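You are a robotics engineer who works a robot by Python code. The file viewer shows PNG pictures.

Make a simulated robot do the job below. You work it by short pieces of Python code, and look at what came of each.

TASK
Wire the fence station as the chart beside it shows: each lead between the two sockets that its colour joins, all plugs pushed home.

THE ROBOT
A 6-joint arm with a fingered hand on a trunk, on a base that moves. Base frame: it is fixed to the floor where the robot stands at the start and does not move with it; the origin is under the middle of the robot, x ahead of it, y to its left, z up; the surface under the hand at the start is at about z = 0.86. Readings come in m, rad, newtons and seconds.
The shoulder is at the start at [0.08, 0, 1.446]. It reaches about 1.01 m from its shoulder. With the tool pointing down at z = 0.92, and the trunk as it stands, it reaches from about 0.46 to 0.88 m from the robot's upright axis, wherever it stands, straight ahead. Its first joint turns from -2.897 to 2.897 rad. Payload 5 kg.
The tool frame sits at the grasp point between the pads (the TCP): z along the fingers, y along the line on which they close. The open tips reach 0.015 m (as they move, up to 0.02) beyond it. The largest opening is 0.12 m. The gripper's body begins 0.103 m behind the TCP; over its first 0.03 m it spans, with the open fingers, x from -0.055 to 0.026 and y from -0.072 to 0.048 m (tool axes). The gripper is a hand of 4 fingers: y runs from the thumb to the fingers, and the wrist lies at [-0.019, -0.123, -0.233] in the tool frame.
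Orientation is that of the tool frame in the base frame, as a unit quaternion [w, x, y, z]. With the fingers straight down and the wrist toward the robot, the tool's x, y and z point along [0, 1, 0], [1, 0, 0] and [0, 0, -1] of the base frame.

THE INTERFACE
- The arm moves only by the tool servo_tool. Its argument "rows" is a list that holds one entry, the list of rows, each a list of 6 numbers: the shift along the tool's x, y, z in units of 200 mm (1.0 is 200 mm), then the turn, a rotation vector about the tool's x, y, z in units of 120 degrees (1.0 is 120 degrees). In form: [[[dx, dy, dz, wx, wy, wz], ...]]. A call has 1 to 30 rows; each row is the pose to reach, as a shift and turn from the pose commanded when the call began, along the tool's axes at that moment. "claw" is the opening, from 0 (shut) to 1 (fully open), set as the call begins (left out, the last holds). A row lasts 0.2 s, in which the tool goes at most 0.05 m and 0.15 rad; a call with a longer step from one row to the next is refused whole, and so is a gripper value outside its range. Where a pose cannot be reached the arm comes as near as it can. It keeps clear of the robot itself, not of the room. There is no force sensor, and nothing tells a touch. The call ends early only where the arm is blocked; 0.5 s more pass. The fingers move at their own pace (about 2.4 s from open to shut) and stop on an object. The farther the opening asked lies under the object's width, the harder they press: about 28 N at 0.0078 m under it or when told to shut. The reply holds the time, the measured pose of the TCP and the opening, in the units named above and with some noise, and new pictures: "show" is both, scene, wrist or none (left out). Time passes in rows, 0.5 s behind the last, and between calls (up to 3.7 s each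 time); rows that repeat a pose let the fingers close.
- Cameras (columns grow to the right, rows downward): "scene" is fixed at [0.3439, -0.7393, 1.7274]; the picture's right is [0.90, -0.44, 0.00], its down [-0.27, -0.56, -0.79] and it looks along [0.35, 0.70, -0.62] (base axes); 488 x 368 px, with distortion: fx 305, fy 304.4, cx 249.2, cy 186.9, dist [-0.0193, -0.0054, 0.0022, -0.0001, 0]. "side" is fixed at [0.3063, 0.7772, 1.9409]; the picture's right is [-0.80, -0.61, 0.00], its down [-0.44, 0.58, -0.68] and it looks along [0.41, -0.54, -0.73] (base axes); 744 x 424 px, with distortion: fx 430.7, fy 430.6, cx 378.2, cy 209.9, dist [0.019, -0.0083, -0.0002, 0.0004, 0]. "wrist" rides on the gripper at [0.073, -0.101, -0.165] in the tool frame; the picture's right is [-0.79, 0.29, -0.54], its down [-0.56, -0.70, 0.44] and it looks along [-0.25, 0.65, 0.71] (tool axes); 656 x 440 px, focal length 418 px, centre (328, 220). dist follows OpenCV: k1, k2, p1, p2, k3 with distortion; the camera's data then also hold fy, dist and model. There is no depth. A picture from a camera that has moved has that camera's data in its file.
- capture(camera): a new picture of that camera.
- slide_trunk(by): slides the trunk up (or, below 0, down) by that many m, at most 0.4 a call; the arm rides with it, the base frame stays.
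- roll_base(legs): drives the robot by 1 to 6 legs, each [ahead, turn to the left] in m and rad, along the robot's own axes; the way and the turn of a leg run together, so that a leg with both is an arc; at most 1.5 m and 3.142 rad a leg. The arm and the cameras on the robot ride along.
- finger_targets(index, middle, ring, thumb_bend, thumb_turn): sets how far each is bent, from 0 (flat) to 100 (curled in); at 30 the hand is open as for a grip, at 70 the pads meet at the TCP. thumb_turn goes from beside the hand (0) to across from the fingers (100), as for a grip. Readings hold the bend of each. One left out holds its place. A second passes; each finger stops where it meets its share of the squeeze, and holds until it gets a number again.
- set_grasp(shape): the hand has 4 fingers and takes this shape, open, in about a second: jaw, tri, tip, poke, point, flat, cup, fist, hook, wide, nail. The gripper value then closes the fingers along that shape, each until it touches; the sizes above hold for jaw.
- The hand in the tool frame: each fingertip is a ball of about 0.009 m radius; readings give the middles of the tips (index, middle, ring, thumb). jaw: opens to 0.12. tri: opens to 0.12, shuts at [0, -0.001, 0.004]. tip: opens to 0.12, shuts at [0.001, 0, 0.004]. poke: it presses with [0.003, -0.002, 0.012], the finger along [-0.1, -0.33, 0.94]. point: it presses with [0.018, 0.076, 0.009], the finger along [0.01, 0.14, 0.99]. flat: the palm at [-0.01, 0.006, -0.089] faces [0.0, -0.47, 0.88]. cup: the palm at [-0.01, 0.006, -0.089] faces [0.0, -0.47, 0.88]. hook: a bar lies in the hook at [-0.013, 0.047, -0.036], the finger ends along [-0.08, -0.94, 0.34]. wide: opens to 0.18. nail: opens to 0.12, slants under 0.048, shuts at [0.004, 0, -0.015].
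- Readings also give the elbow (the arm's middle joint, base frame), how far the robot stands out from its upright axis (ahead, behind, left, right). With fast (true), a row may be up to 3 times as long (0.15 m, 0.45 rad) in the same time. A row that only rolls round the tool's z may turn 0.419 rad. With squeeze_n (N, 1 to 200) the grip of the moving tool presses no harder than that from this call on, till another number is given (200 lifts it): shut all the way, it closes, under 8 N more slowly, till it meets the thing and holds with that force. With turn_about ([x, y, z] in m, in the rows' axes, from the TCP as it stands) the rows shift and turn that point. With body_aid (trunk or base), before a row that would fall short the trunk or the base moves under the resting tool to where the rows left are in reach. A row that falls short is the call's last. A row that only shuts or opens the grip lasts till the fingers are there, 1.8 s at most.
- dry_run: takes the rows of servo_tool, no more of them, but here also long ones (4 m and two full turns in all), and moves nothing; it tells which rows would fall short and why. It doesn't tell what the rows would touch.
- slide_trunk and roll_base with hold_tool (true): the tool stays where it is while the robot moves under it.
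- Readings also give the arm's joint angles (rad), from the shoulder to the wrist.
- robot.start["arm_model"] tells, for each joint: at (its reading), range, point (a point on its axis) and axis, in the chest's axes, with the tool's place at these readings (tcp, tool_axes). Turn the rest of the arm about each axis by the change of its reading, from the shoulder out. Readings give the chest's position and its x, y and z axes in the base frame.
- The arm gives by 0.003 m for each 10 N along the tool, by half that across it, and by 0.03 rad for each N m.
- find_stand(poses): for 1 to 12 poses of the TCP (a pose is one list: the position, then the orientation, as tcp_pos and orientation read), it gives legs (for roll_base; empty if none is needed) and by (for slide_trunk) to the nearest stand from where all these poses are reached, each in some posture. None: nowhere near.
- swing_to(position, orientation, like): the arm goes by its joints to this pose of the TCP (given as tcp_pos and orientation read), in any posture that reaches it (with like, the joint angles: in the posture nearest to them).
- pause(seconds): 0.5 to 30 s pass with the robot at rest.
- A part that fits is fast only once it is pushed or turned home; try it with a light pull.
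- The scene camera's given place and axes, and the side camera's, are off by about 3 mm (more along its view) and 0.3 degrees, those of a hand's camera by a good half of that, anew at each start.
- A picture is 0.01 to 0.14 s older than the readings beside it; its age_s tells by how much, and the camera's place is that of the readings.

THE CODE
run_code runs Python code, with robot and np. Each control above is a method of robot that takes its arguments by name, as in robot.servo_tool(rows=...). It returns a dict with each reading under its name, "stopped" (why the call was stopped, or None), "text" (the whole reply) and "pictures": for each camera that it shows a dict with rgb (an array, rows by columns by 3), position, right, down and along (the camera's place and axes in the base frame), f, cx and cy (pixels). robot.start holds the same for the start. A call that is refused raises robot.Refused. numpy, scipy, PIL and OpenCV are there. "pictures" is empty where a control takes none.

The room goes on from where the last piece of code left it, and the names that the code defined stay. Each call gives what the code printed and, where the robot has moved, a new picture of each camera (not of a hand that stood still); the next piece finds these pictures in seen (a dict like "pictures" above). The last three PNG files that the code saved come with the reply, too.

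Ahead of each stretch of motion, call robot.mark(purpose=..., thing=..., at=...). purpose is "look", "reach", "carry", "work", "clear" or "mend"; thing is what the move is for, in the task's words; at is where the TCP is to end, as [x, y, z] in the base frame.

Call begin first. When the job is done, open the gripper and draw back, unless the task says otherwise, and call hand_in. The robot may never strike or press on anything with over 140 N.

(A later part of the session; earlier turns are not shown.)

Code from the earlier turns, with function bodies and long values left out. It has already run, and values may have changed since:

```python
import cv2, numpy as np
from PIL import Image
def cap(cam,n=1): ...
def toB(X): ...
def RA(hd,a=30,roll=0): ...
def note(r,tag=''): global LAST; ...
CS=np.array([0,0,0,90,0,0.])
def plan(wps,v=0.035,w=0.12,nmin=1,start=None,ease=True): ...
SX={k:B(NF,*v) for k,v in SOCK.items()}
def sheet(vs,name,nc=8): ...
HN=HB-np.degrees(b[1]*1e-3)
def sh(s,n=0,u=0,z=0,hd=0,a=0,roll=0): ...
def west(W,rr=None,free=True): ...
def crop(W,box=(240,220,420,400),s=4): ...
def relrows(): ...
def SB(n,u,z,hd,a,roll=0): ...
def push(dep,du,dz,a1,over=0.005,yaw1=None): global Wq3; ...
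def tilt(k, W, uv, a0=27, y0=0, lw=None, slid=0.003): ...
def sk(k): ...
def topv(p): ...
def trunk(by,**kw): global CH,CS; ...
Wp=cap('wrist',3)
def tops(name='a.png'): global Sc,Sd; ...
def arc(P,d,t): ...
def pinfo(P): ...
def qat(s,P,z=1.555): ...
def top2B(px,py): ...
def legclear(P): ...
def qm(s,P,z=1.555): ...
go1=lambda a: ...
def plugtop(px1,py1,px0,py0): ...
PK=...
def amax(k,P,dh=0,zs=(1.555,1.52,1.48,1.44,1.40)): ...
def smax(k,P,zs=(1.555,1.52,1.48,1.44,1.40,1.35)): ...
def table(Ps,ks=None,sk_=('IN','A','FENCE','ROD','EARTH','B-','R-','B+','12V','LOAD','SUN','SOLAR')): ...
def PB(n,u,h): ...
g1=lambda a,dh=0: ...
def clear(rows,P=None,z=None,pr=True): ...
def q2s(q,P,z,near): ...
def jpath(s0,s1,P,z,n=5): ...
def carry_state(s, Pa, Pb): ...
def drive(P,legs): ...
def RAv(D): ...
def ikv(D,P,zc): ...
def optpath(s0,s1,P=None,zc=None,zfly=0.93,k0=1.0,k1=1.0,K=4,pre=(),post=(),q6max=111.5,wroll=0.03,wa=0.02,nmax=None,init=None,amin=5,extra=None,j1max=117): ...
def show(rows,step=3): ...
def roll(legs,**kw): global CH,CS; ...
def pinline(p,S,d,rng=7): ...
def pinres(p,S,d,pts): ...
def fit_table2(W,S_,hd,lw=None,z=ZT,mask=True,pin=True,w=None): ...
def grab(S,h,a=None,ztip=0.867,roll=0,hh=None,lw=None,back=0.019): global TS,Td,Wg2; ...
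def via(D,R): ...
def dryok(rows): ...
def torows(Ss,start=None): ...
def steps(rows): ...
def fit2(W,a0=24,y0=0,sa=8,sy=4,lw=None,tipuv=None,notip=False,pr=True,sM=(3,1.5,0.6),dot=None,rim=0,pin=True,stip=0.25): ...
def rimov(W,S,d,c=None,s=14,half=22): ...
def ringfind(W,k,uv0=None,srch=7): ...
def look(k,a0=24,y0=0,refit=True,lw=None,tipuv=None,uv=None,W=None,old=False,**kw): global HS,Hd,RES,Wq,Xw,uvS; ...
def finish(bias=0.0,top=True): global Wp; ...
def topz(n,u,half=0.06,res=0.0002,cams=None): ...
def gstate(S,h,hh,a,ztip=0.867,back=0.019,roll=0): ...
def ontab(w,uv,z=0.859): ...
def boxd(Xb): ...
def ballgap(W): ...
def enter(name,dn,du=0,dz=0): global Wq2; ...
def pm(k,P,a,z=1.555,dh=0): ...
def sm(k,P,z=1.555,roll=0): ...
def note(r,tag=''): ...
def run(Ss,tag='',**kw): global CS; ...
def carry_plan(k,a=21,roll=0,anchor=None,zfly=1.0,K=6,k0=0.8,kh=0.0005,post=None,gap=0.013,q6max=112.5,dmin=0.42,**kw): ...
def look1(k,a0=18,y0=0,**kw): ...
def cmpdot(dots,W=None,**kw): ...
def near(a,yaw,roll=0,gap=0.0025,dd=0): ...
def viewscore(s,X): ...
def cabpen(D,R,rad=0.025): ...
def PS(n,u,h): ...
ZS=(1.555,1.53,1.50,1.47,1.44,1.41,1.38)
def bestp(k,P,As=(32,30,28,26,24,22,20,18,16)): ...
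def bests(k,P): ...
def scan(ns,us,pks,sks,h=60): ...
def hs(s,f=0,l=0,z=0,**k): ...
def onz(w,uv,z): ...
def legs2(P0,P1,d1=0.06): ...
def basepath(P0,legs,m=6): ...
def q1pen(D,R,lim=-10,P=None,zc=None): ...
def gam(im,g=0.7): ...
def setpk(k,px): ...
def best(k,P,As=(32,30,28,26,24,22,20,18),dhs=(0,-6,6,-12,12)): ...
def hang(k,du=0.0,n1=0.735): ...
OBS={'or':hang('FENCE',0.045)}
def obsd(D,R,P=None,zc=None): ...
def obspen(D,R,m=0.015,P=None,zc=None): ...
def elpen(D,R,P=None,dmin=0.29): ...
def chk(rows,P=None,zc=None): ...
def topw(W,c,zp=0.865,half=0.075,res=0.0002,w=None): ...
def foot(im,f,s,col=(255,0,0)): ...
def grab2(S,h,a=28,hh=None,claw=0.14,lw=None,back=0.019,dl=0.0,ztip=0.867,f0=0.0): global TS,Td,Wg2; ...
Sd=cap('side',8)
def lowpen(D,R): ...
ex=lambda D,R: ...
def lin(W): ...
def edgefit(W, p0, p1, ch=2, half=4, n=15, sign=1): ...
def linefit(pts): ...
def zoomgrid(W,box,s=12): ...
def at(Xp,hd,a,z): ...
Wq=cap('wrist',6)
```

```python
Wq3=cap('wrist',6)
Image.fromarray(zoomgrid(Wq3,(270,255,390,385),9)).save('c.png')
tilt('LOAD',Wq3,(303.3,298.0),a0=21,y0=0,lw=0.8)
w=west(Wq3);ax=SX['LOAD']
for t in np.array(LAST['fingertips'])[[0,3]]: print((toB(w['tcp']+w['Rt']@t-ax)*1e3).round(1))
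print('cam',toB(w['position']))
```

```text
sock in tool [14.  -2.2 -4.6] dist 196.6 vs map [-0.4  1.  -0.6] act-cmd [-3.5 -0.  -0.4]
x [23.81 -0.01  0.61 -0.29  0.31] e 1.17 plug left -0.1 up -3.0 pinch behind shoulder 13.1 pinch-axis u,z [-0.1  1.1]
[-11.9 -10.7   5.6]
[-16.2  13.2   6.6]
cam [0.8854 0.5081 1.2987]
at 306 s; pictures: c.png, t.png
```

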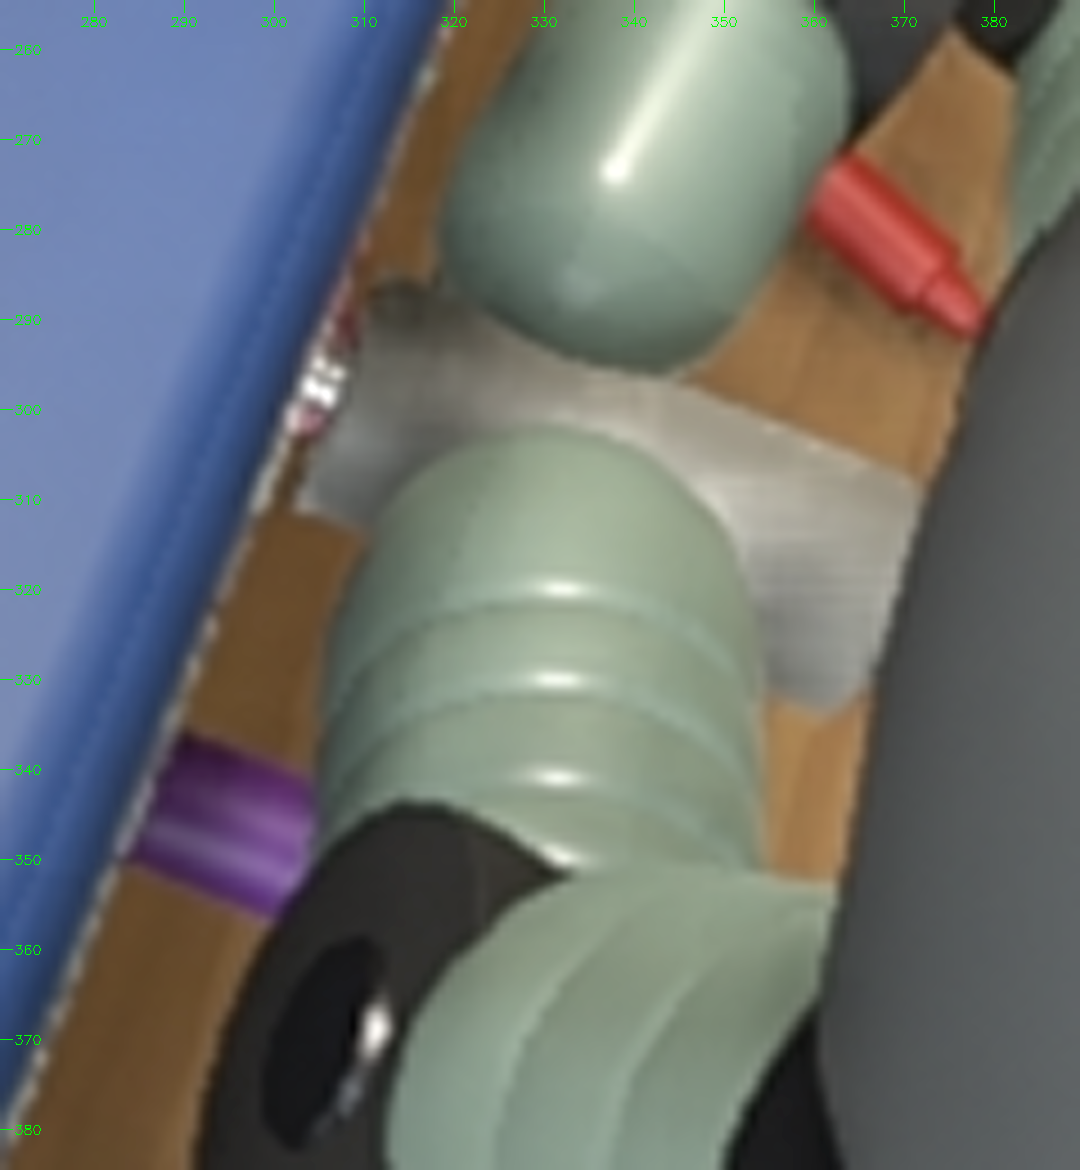

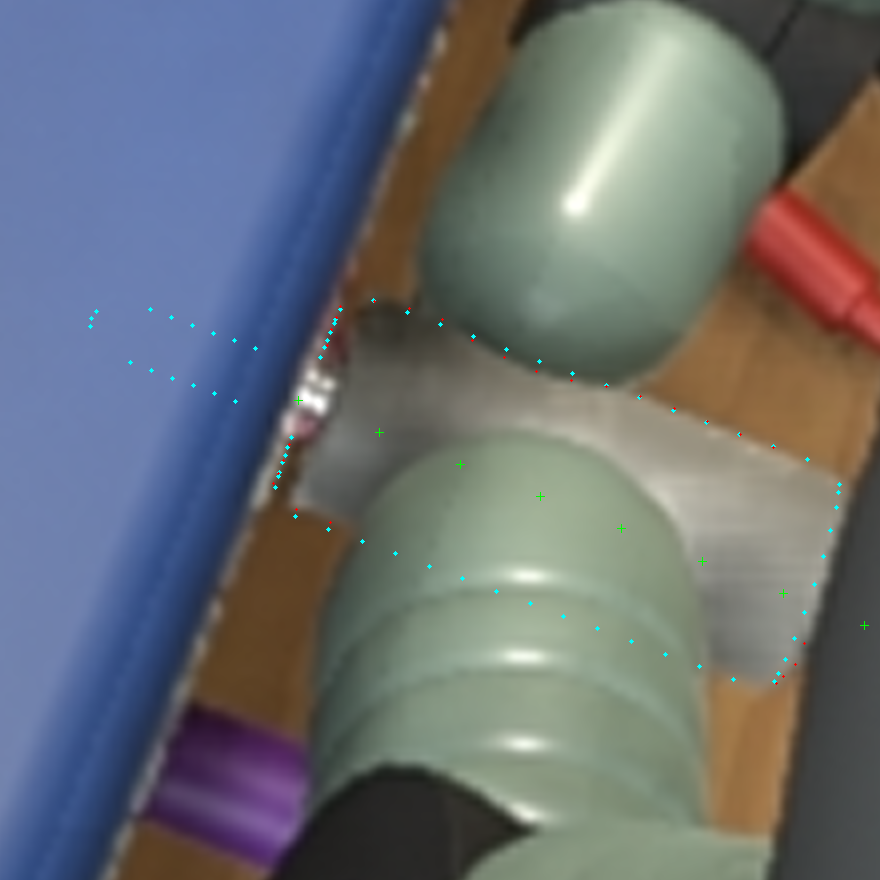

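```python
Wq2=Wq3
rows=np.array([sh(CS,z=-0.0004),sh(CS,n=0.0008,z=-0.0007),sh(CS,n=0.0028,z=-0.0007),sh(CS,n=0.0042,z=-0.0007)])
r=run(rows,'push',claw=0.0,squeeze_n=30);cap('wrist');Wq3=cap('wrist',4)
sheet([gam(crop(Wq2,(270,255,390,345),6)),gam(crop(Wq3,(270,255,390,345),6))],'q.png')
```

```text
push t 306.5 stop None tcpB [0.875  0.4072 1.1178] open 0.0036 q [  67.   29.    0.   86.  -42. -102.   97.] chest [0.2198 0.3231 1.5545]
   errB mm [-7.2 -0.3 -1.1] deg [-0.11  0.33 -0.16] tips [[5.4, 9.5, -14.4], [1.7, -14.3, -17.0]]
at 307 s; pictures: scene, wrist, side, q.png
```

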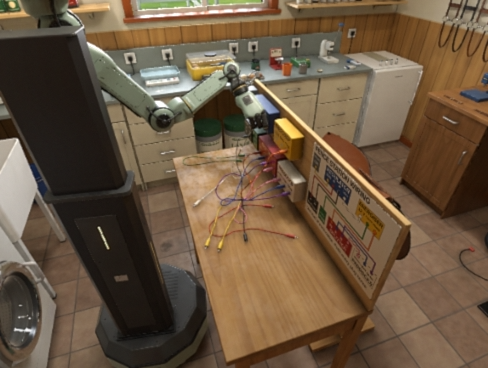

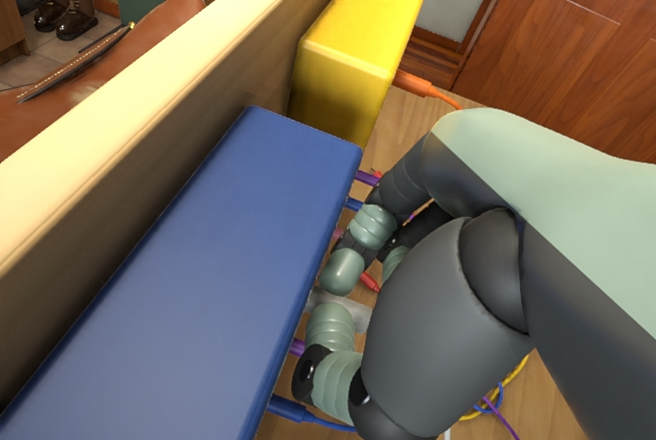

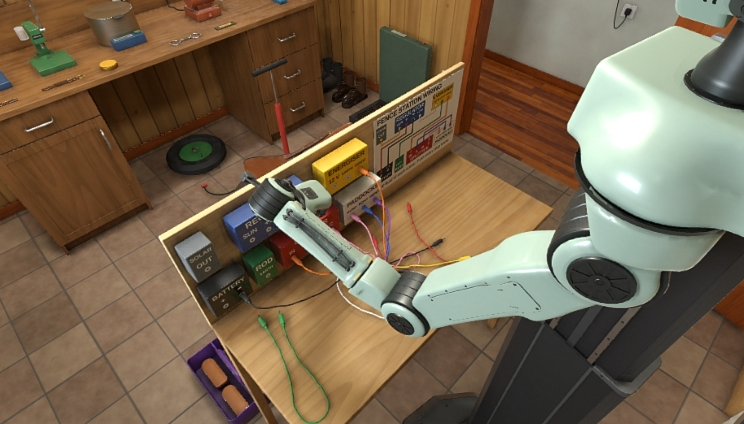

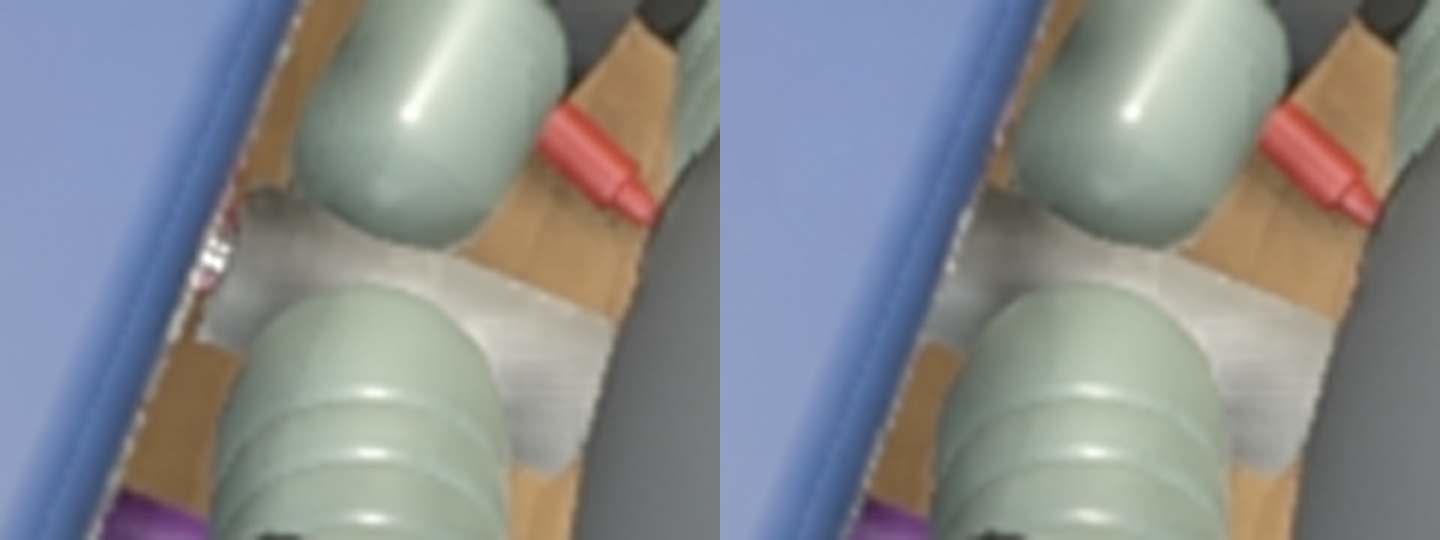

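```python
Wq2=Wq3
rows=np.array([sh(CS,n=0.0008,z=0.0003),sh(CS,n=0.0022,z=0.0003)])
r=run(rows,'push');cap('wrist');Wq3=cap('wrist',4)
sheet([gam(crop(Wq2,(270,255,390,365),6)),gam(crop(Wq3,(270,255,390,365),6))],'q.png')
def shift(Wa,Wb,box):
    a=Wa['rgb'][box[1]:box[3],box[0]:box[2]].astype(np.float32).sum(2);b=Wb['rgb'][box[1]:box[3],box[0]:box[2]].astype(np.float32).sum(2)
    M=np.eye(2,3,dtype=np.float32)
    try: cc,M=cv2.findTransformECC(a,b,M,cv2.MOTION_TRANSLATION,(3,100,1e-6),None,3)
    except Exception as e: return None
    return M[:,2].round(2)
print('box corner',shift(Wq2,Wq3,(335,125,385,170)),'orange plug',shift(Wq2,Wq3,(405,62,450,100)),'red',shift(Wq2,Wq3,(360,268,378,295)),'plug rear',shift(Wq2,Wq3,(354,298,368,338)))
```

```text
push t 307.3 stop None tcpB [0.8766 0.4065 1.1194] open 0.0035 q [  67.   30.    0.   86.  -42. -102.   97.] chest [0.22   0.3236 1.5545]
   errB mm [-7.8 -1.   0.2] deg [-0.09  0.33 -0.27] tips [[5.4, 9.5, -14.4], [0.2, -13.8, -16.8]]
box corner [3.84 1.37] orange plug [2.04 0.48] red [-0.04 -0.87] plug rear [ 1.94 -0.99]
at 307 s; pictures: scene, wrist, side, q.png
```

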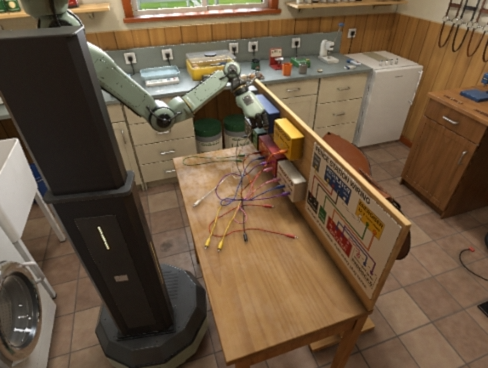

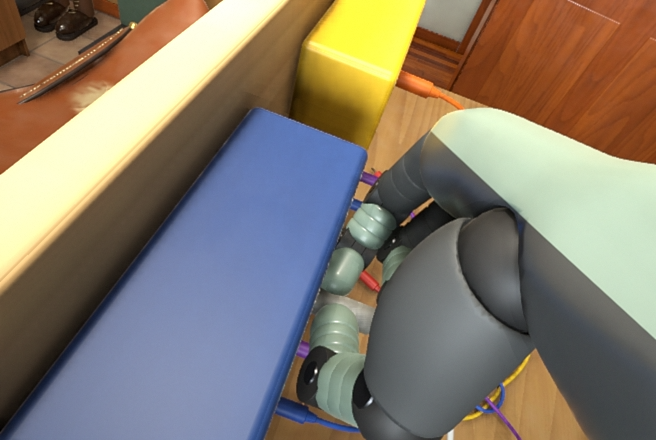

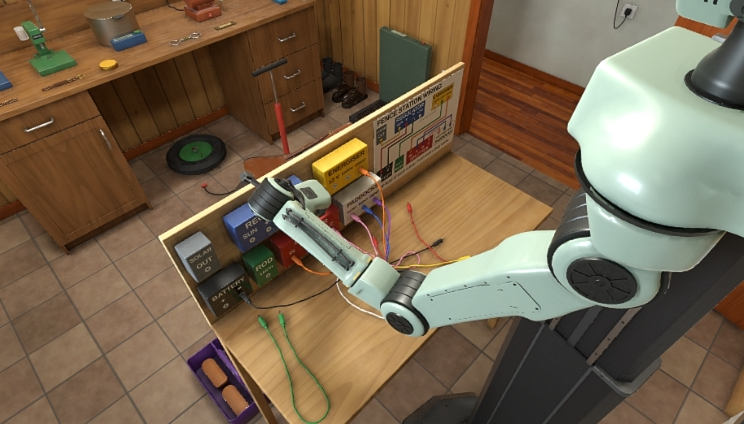

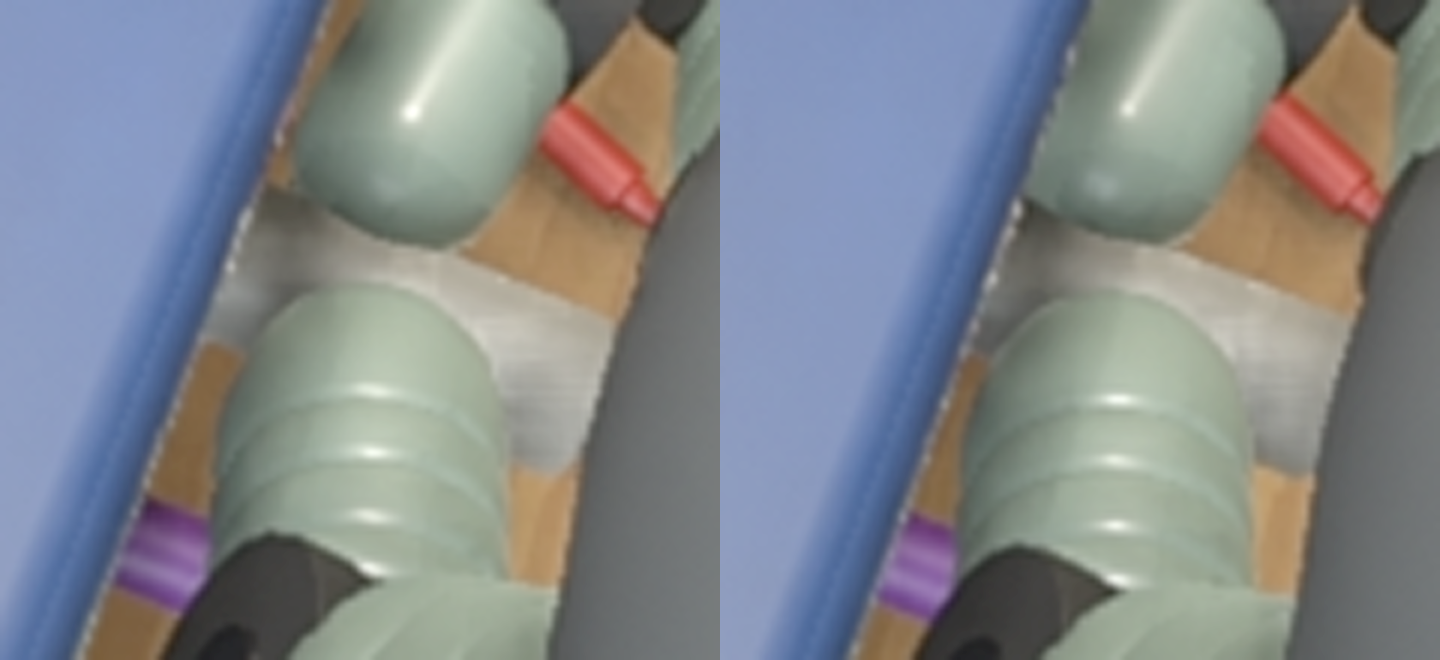

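```python
finish(0.0005,top=False)
Image.fromarray(zoomgrid(Wp,(270,255,390,345),10)).save('c.png')
```

```text
pull t 308.6 stop None tcpB [0.873  0.4054 1.1201] open 0.0043 q [  67.   28.    0.   88.  -42. -102.   96.] chest [0.2235 0.3235 1.5532]
   errB mm [ 1.4 -2.2  0.9] deg [ 0.01 -0.13 -0.03] tips [[5.4, 9.5, -14.4], [3.3, -14.5, -16.9]]
at 309 s; pictures: scene, wrist, side, q.png, c.png
```

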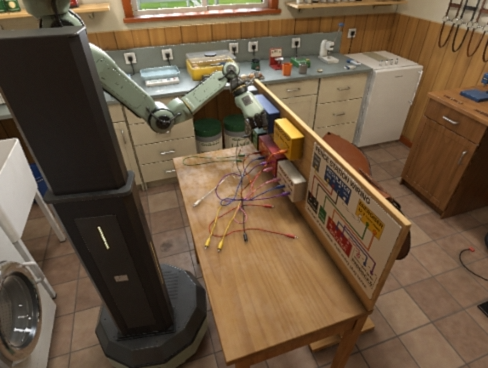

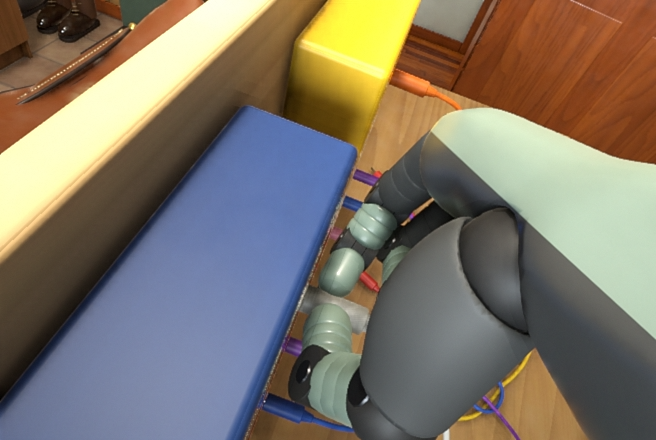

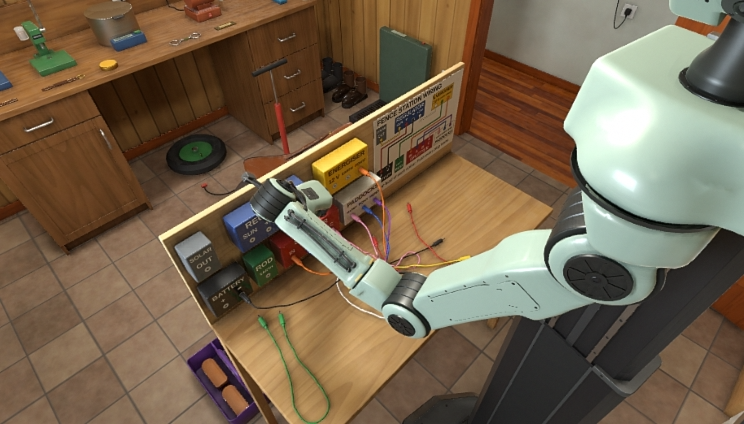

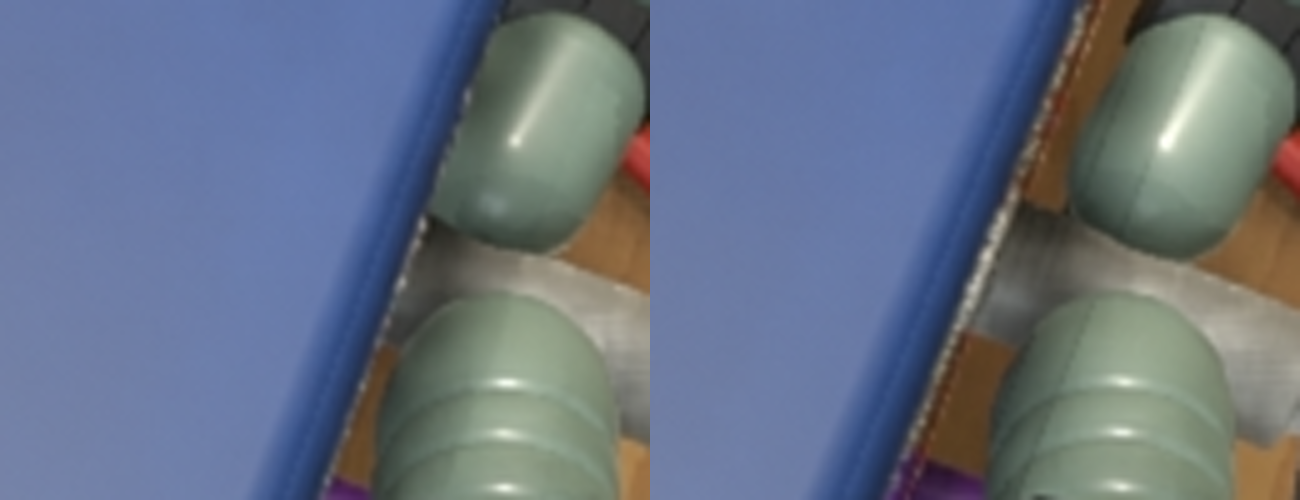

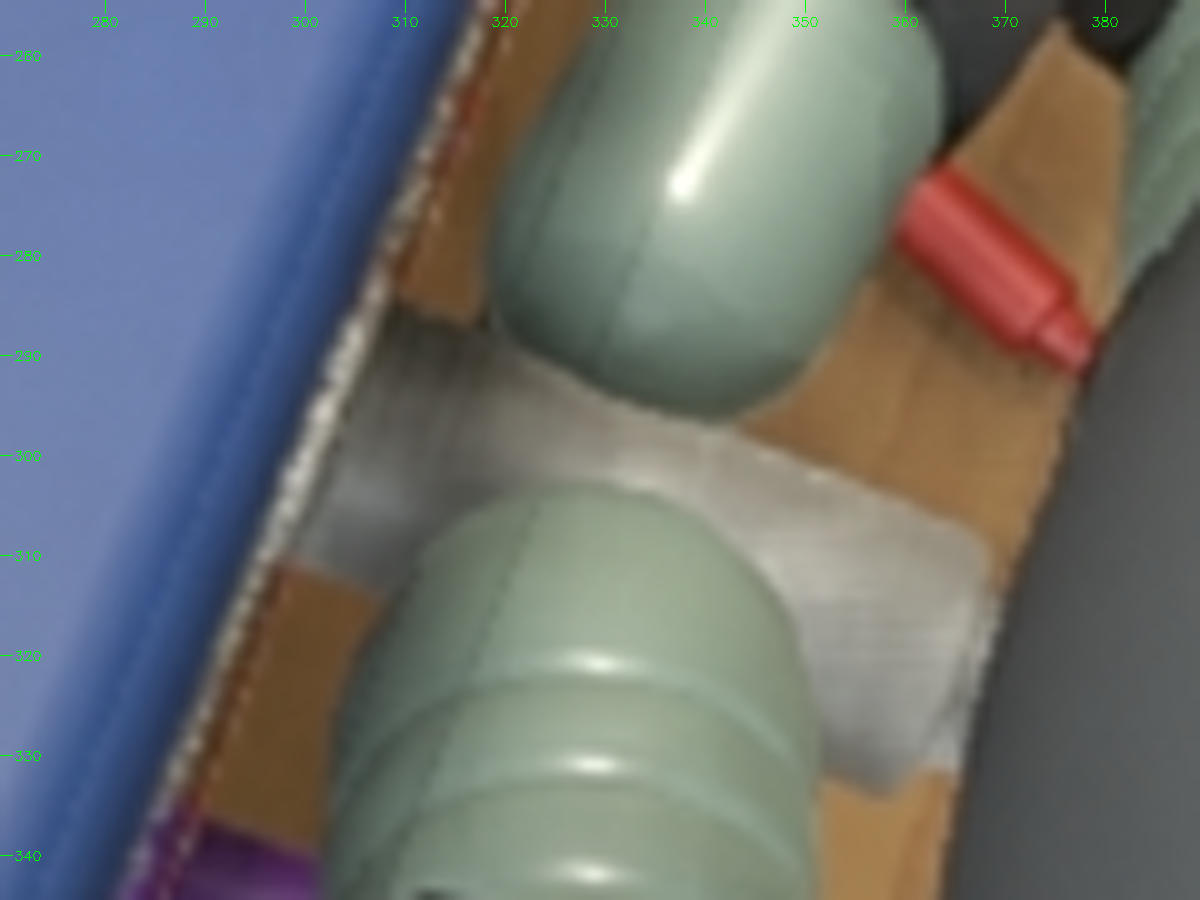

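```python
tops();im=Image.open('a.png');Image.fromarray(np.array(im.crop((300,850,800,1200)).resize((1250,875),Image.LANCZOS))).save('b.png')
```

```text
at 309 s; pictures: a.png, b.png
```

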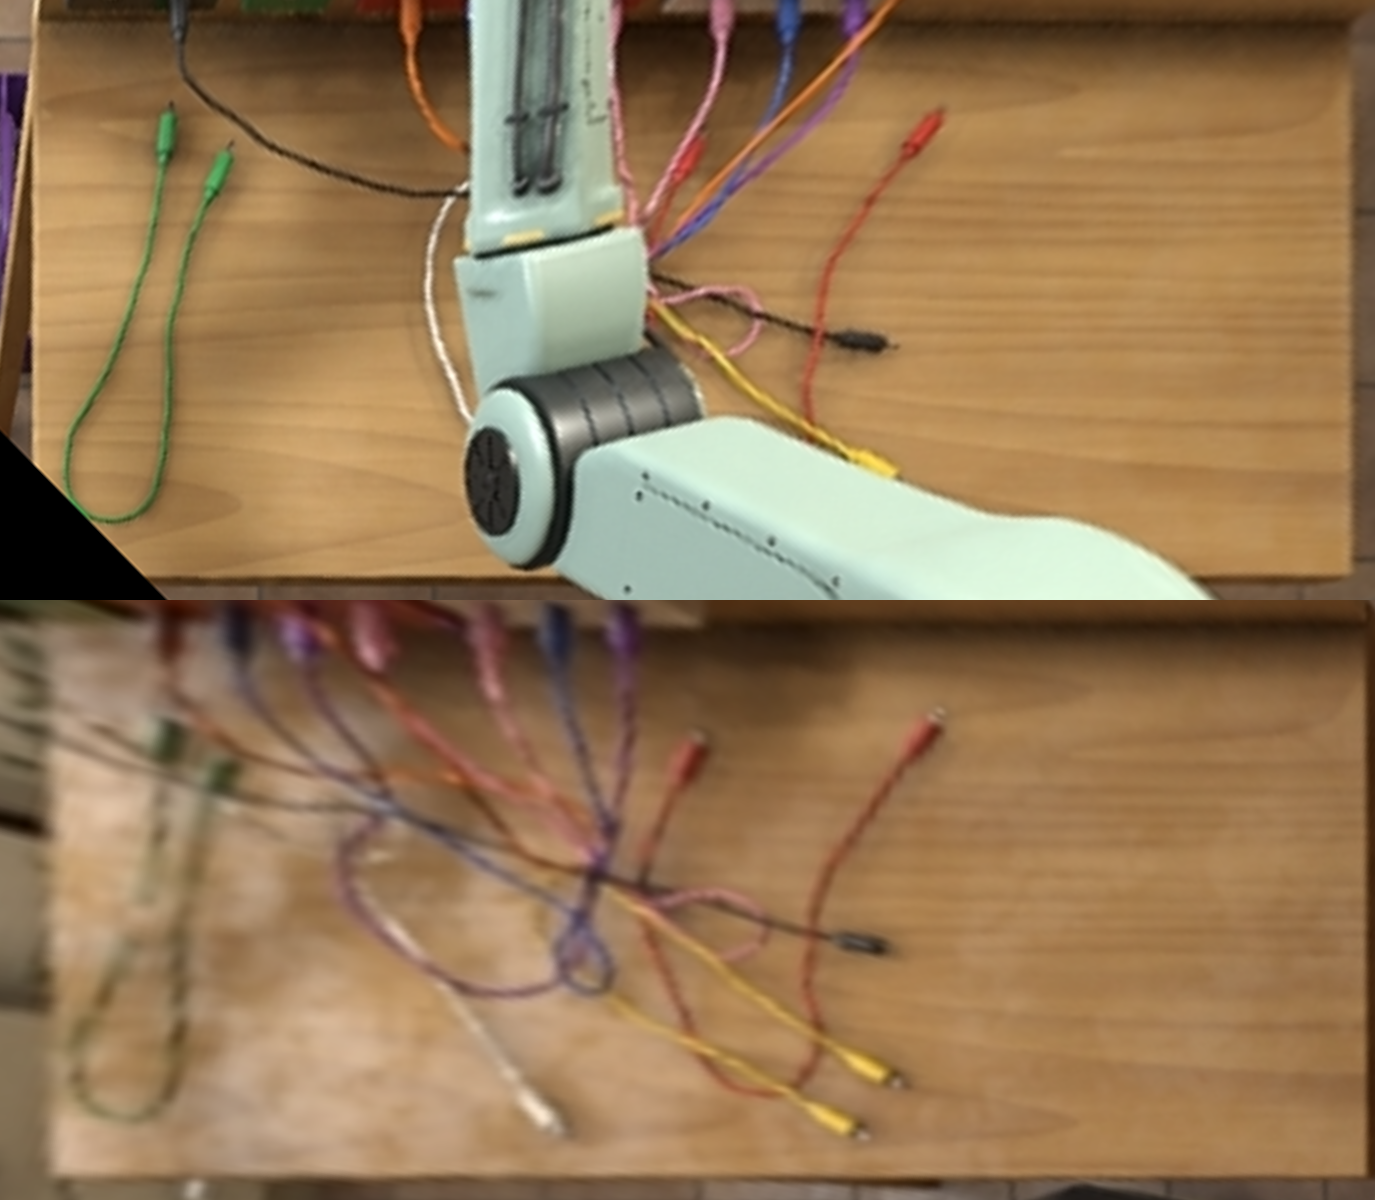

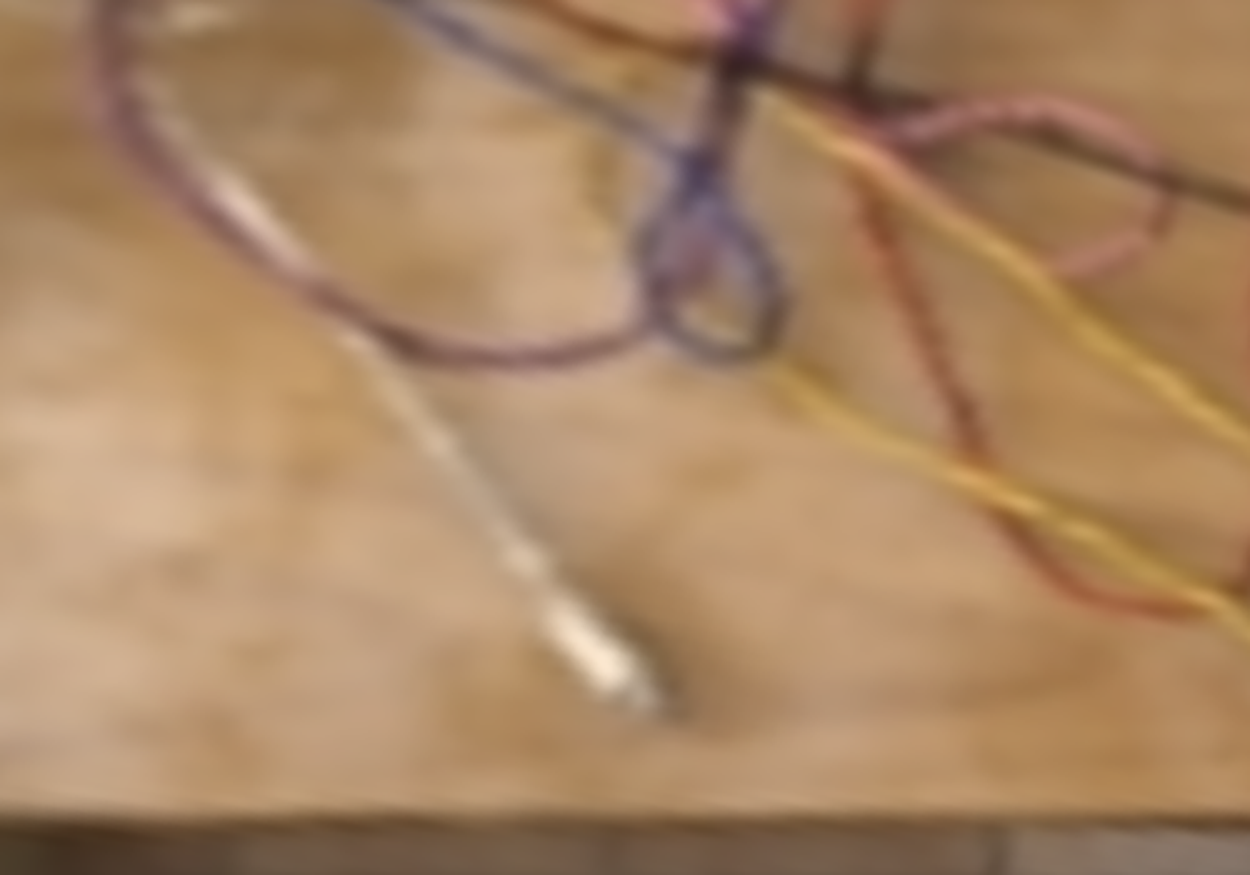

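```python
setpk('wh2',(556,527,530,497))
Pn=np.array(LAST['robot x, y, heading']);print(pinfo(Pn))
OBS['wh']=hang('LOAD',0.0,0.72)
def best2(k,P,As=(28,26,30,24,22),dhs=(0,-5,5,-10,10),thr=1.5):
    for a in As:
        for dh in dhs:
            for z in ZS[:4]:
                if pm(k,P,a,z-0.001,dh)>thr: return '%d/%d/%+d(%.1f)'%(a,round((1.555-z)*100),dh,pm(k,P,a,z-0.001,dh))
    return '-'
for d,t in [(0,0),(-0.1,0),(-0.15,0),(-0.2,0),(-0.25,0),(-0.3,0),(0,0.5),(0,0.6),(-0.05,-0.5),(-0.08,-0.7),(-0.1,-0.5),(-0.12,-0.4),(-0.15,-0.3),(-0.15,-0.5),(0.05,0.5),(0.08,0.5),(0.1,0.4)]:
    P_=arc(Pn,d,t);g=gstate(*PK['wh2'],PK['wh2'][1],28)
    print((d,t),pinfo(P_),'leg %.2f'%legclear(P_),best2('wh2',P_),'q0',None if qm(g,P_)[1] is None else qm(g,P_)[1][0].round(),' '.join('%s:%s'%(k,bests(k,P_)) for k in('12V','EARTH','ROD')),best('gr2',P_),best('gr1',P_))
```

```text
wh2 [0.529 0.306 0.866] 221
base n0.223 u0.324 sh n0.237 u0.402 hdrel 81
(0, 0) base n0.223 u0.324 sh n0.237 u0.402 hdrel 81 leg 0.45 - q0 92.0 12V:3/0 EARTH:3/0 ROD:3/0 32/8/+0 32/8/+0
(-0.1, 0) base n0.207 u0.225 sh n0.220 u0.304 hdrel 81 leg 0.54 - q0 80.0 12V:3/0 EARTH:3/0 ROD:3/0r8 32/18/+6 32/18/+6
(-0.15, 0) base n0.199 u0.176 sh n0.212 u0.254 hdrel 81 leg 0.56 - q0 74.0 12V:3/0 EARTH:3/0 ROD:3/5r8 - -
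(-0.2, 0) base n0.190 u0.126 sh n0.204 u0.205 hdrel 81 leg 0.52 28/0/+0(2.3) q0 69.0 12V:3/0 EARTH:3/0 ROD:3/15r8 - -
(-0.25, 0) base n0.182 u0.077 sh n0.195 u0.156 hdrel 81 leg 0.49 28/0/+0(7.3) q0 64.0 12V:3/0 EARTH:3/0 ROD:- - -
(-0.3, 0) base n0.174 u0.028 sh n0.187 u0.107 hdrel 81 leg 0.46 28/2/+0(7.2) q0 None 12V:3/0 EARTH:3/0 ROD:- - -
(0, 0.5) base n0.223 u0.324 sh n0.197 u0.399 hdrel 109 leg 0.45 - q0 119.0 12V:3/0 EARTH:3/0 ROD:3/0 32/15/+0 32/15/+0
(0, 0.6) base n0.223 u0.324 sh n0.190 u0.396 hdrel 115 leg 0.45 - q0 124.0 12V:3/0 EARTH:3/0 ROD:3/0 32/18/+0 32/15/+0
(-0.05, -0.5) base n0.203 u0.278 sh n0.253 u0.341 hdrel 52 leg 0.50 - q0 56.0 12V:3/0 EARTH:3/0 ROD:3/0 32/15/+0 32/12/+0
(-0.08, -0.7) base n0.185 u0.255 sh n0.246 u0.307 hdrel 41 leg 0.53 - q0 40.0 12V:3/0 EARTH:3/0 ROD:3/0 32/18/+0 32/18/+0
(-0.1, -0.5) base n0.183 u0.233 sh n0.233 u0.296 hdrel 52 leg 0.55 - q0 50.0 12V:3/0 EARTH:3/0 ROD:3/0r4 32/18/+6 32/18/+6
(-0.12, -0.4) base n0.181 u0.212 sh n0.224 u0.280 hdrel 58 leg 0.57 - q0 54.0 12V:3/0 EARTH:3/0 ROD:3/2r4 32/18/+12 32/18/+12
(-0.15, -0.3) base n0.177 u0.182 sh n0.213 u0.253 hdrel 63 leg 0.57 - q0 57.0 12V:3/0 EARTH:3/0 ROD:3/5r8 - -
(-0.15, -0.5) base n0.163 u0.188 sh n0.213 u0.251 hdrel 52 leg 0.59 - q0 45.0 12V:3/0 EARTH:3/0 ROD:3/5r8 - -
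(0.05, 0.5) base n0.219 u0.373 sh n0.193 u0.448 hdrel 109 leg 0.42 28/0/-10(1.8) q0 124.0 12V:3/0 EARTH:3/0 ROD:3/0 32/12/+0 32/8/+0
(0.08, 0.5) base n0.217 u0.402 sh n0.191 u0.478 hdrel 109 leg 0.40 28/0/+5(2.0) q0 127.0 12V:3/0 EARTH:3/0 ROD:3/0 32/8/+0 32/8/+0
(0.1, 0.4) base n0.220 u0.423 sh n0.202 u0.501 hdrel 104 leg 0.38 28/0/+0(2.3) q0 124.0 12V:3/0 EARTH:3/0 ROD:3/0 32/8/+0 32/5/+0
at 309 s; pictures: none, as the robot has not moved
```

```python
legs=[[-0.23,0.0]];P1=drive(Pn,legs)
rel=relrows();sA=SB(0.70,0.50,1.05,HN+45,24)
rowsA=np.vstack([rel,plan([sh(CS,n=-0.06,z=0.012),SB(0.73,0.45,1.11,HN+18,23),sA],start=rel[-1],v=0.04,w=0.13)])
OBS.pop('wh');oA=chk(rowsA);OBS['wh']=hang('LOAD',0.0,0.72)
ride=np.array([carry_state(sA,Pn,arc(Pn,legs[0][0]*f,0)) for f in np.linspace(0,1,8)]);Rr=np.array([RA(*s[3:]) for s in ride])
print('ride gaps',[round(float(obsd(ride[i:i+1],Rr[i:i+1],arc(Pn,legs[0][0]*f,0),1.554)[0])*1e3) for i,f in enumerate(np.linspace(0,1,8))])
sB=ride[-1];hh=PK['wh2'][1];g=gstate(*PK['wh2'],hh,28);s1=hs(g,z=0.018)
ex=lambda D,R:np.r_[obspen(D,R,0.015,P1,1.554),elpen(D,R,P1,0.31)]
wps=optpath(sB,s1,P=P1,zc=1.554,zfly=0.93,k0=0.1,k1=0.8,K=5,post=[hs(s1,z=0.010,hd=-2)],q6max=112.5,extra=ex)
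rowsC=plan(wps,start=sB,v=0.04,w=0.132);oC=chk(rowsC,P1,1.554);show(rowsC,2);print(dryok(rowsA))
```

```text
rows 12 joint margin 8.5(row 4) hand 8 cam 87 wrist 174 | over table hand 231 cam 371 q [  60.   -7.    0.   89.  -43. -107.   70.] [ 67.  28.   0. 122. -24. -79.  96.]
cord gap mm [159, 160, 161, 163, 170, 183, 196, 205, 209, 214, 218, 219]
margins [13, 12, 10, 9, 8, 10, 14, 19, 24, 29, 34, 36] steps [0.037 0.119]
ride gaps [54, 45, 52, 60, 79, 101, 84, 76]
rows 25 joint margin 2.6(row 22) hand 146 cam 270 wrist 170 | over table hand 45 cam 191 q [  63.   -8.    0.   44.  -21. -112. -107.] [ 86.  28.   0. 122.  44. -69.  65.]
cord gap mm [73, 68, 65, 65, 59, 56, 55, 53, 55, 60, 69, 76, 81, 87, 88, 70, 52, 35, 20, 9, 6, 11, 25, 35, 39]
margins [38, 42, 45, 46, 46, 43, 41, 39, 37, 34, 31, 27, 23, 20, 17, 14, 11, 9, 7, 5, 4, 3, 3, 3, 5] steps [0.259 0.858]
    [0.662 0.275 1.046] [50. 24.  0.]
    [0.661 0.282 1.032] [64. 24.  1.]
    [0.658 0.288 1.018] [79. 24.  1.]
    [0.649 0.293 1.004] [94. 24.  1.]
    [0.636 0.297 0.989] [109.  25.   1.]
    [0.622 0.301 0.975] [124.  25.   0.]
    [0.608 0.304 0.961] [139.  25.   0.]
    [0.593 0.308 0.947] [154.  26.   0.]
    [0.579 0.311 0.932] [169.  26.   0.]
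    [0.565 0.314 0.917] [184.  26.   0.]
    [0.553 0.316 0.902] [198.  27.   0.]
    [0.543 0.317 0.886] [213.  28.   0.]
    [0.539 0.317 0.87 ] [222.  28.   0.]
    [0.539 0.317 0.87 ] [222.  28.   0.]
True
at 309 s; pictures: scene, wrist, side
```

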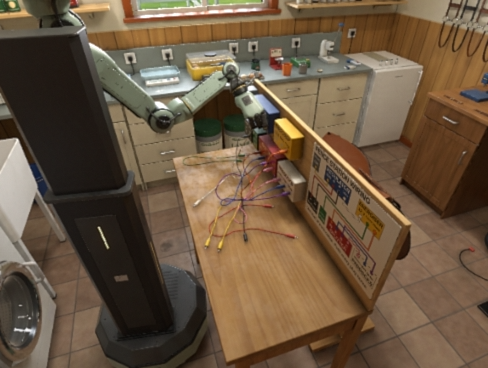

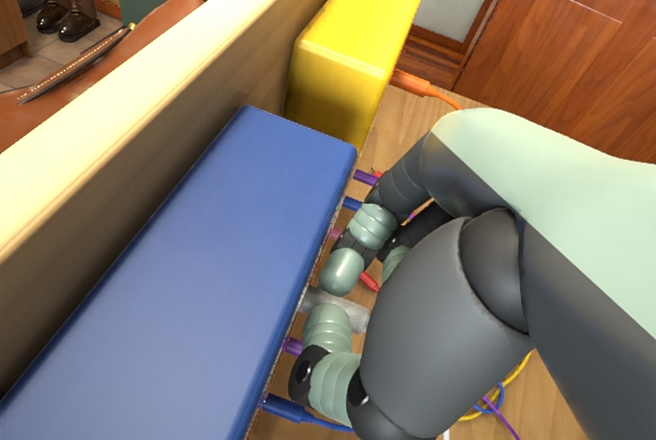

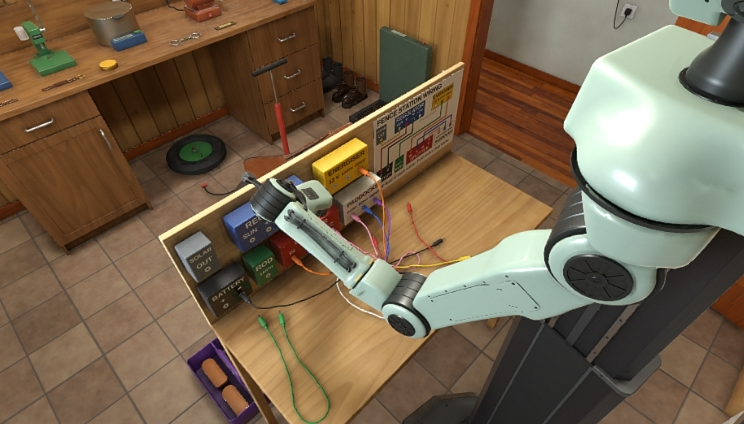

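```python
robot.mark(purpose='clear',thing='white lead, first plug',at=sA[:3].tolist())
r=run(rowsA[:3],'release',claw=0.15,squeeze_n=200)
r=run(rowsA[3:],'fly',claw=0.16) if False else run(rowsA[3:],'fly')
robot.mark(purpose='reach',thing='white lead, second plug',at=g[:3].tolist())
r=roll(legs);tops()
Image.fromarray(gam(crop(Sd,(200,150,460,370),5))).save('b.png')
```

```text
release t 309.8 stop None tcpB [0.8534 0.4059 1.1279] open 0.0181 q [  67.   26.    0.   93.  -42. -104.   95.] chest [0.2235 0.3236 1.5531]
   errB mm [-0.2 -1.8 -0.3] deg [ 0.01 -0.13 -0.03] tips [[3.5, 18.5, -15.1], [3.7, -19.9, -16.0]]
fly t 312.1 stop None tcpB [0.7    0.5003 1.0505] open 0.0191 q [ 61.  -6.   0. 122. -25. -79.  70.] chest [0.2232 0.3236 1.5532]
   errB mm [0.  0.3 0.5] deg [-0.38  0.07 -0.07] tips [[3.9, 18.7, -14.8], [2.9, -19.3, -15.8]]
base t 314.1 stop None tcpB [0.6632 0.2751 1.0502] open 0.0191 q [ 61.  -6.   0. 122. -24. -79.  70.] chest [0.1864 0.1004 1.5545]
None 
base n0.186 u0.100 sh n0.200 u0.179 hdrel 81 wanted base n0.185 u0.097 sh n0.198 u0.176 hdrel 81 leg 0.503
sync-exp [-0.2 -1.2  0.2] [-0.19  0.09 -0.07]
at 314 s; pictures: scene, wrist, side, a.png, b.png
```

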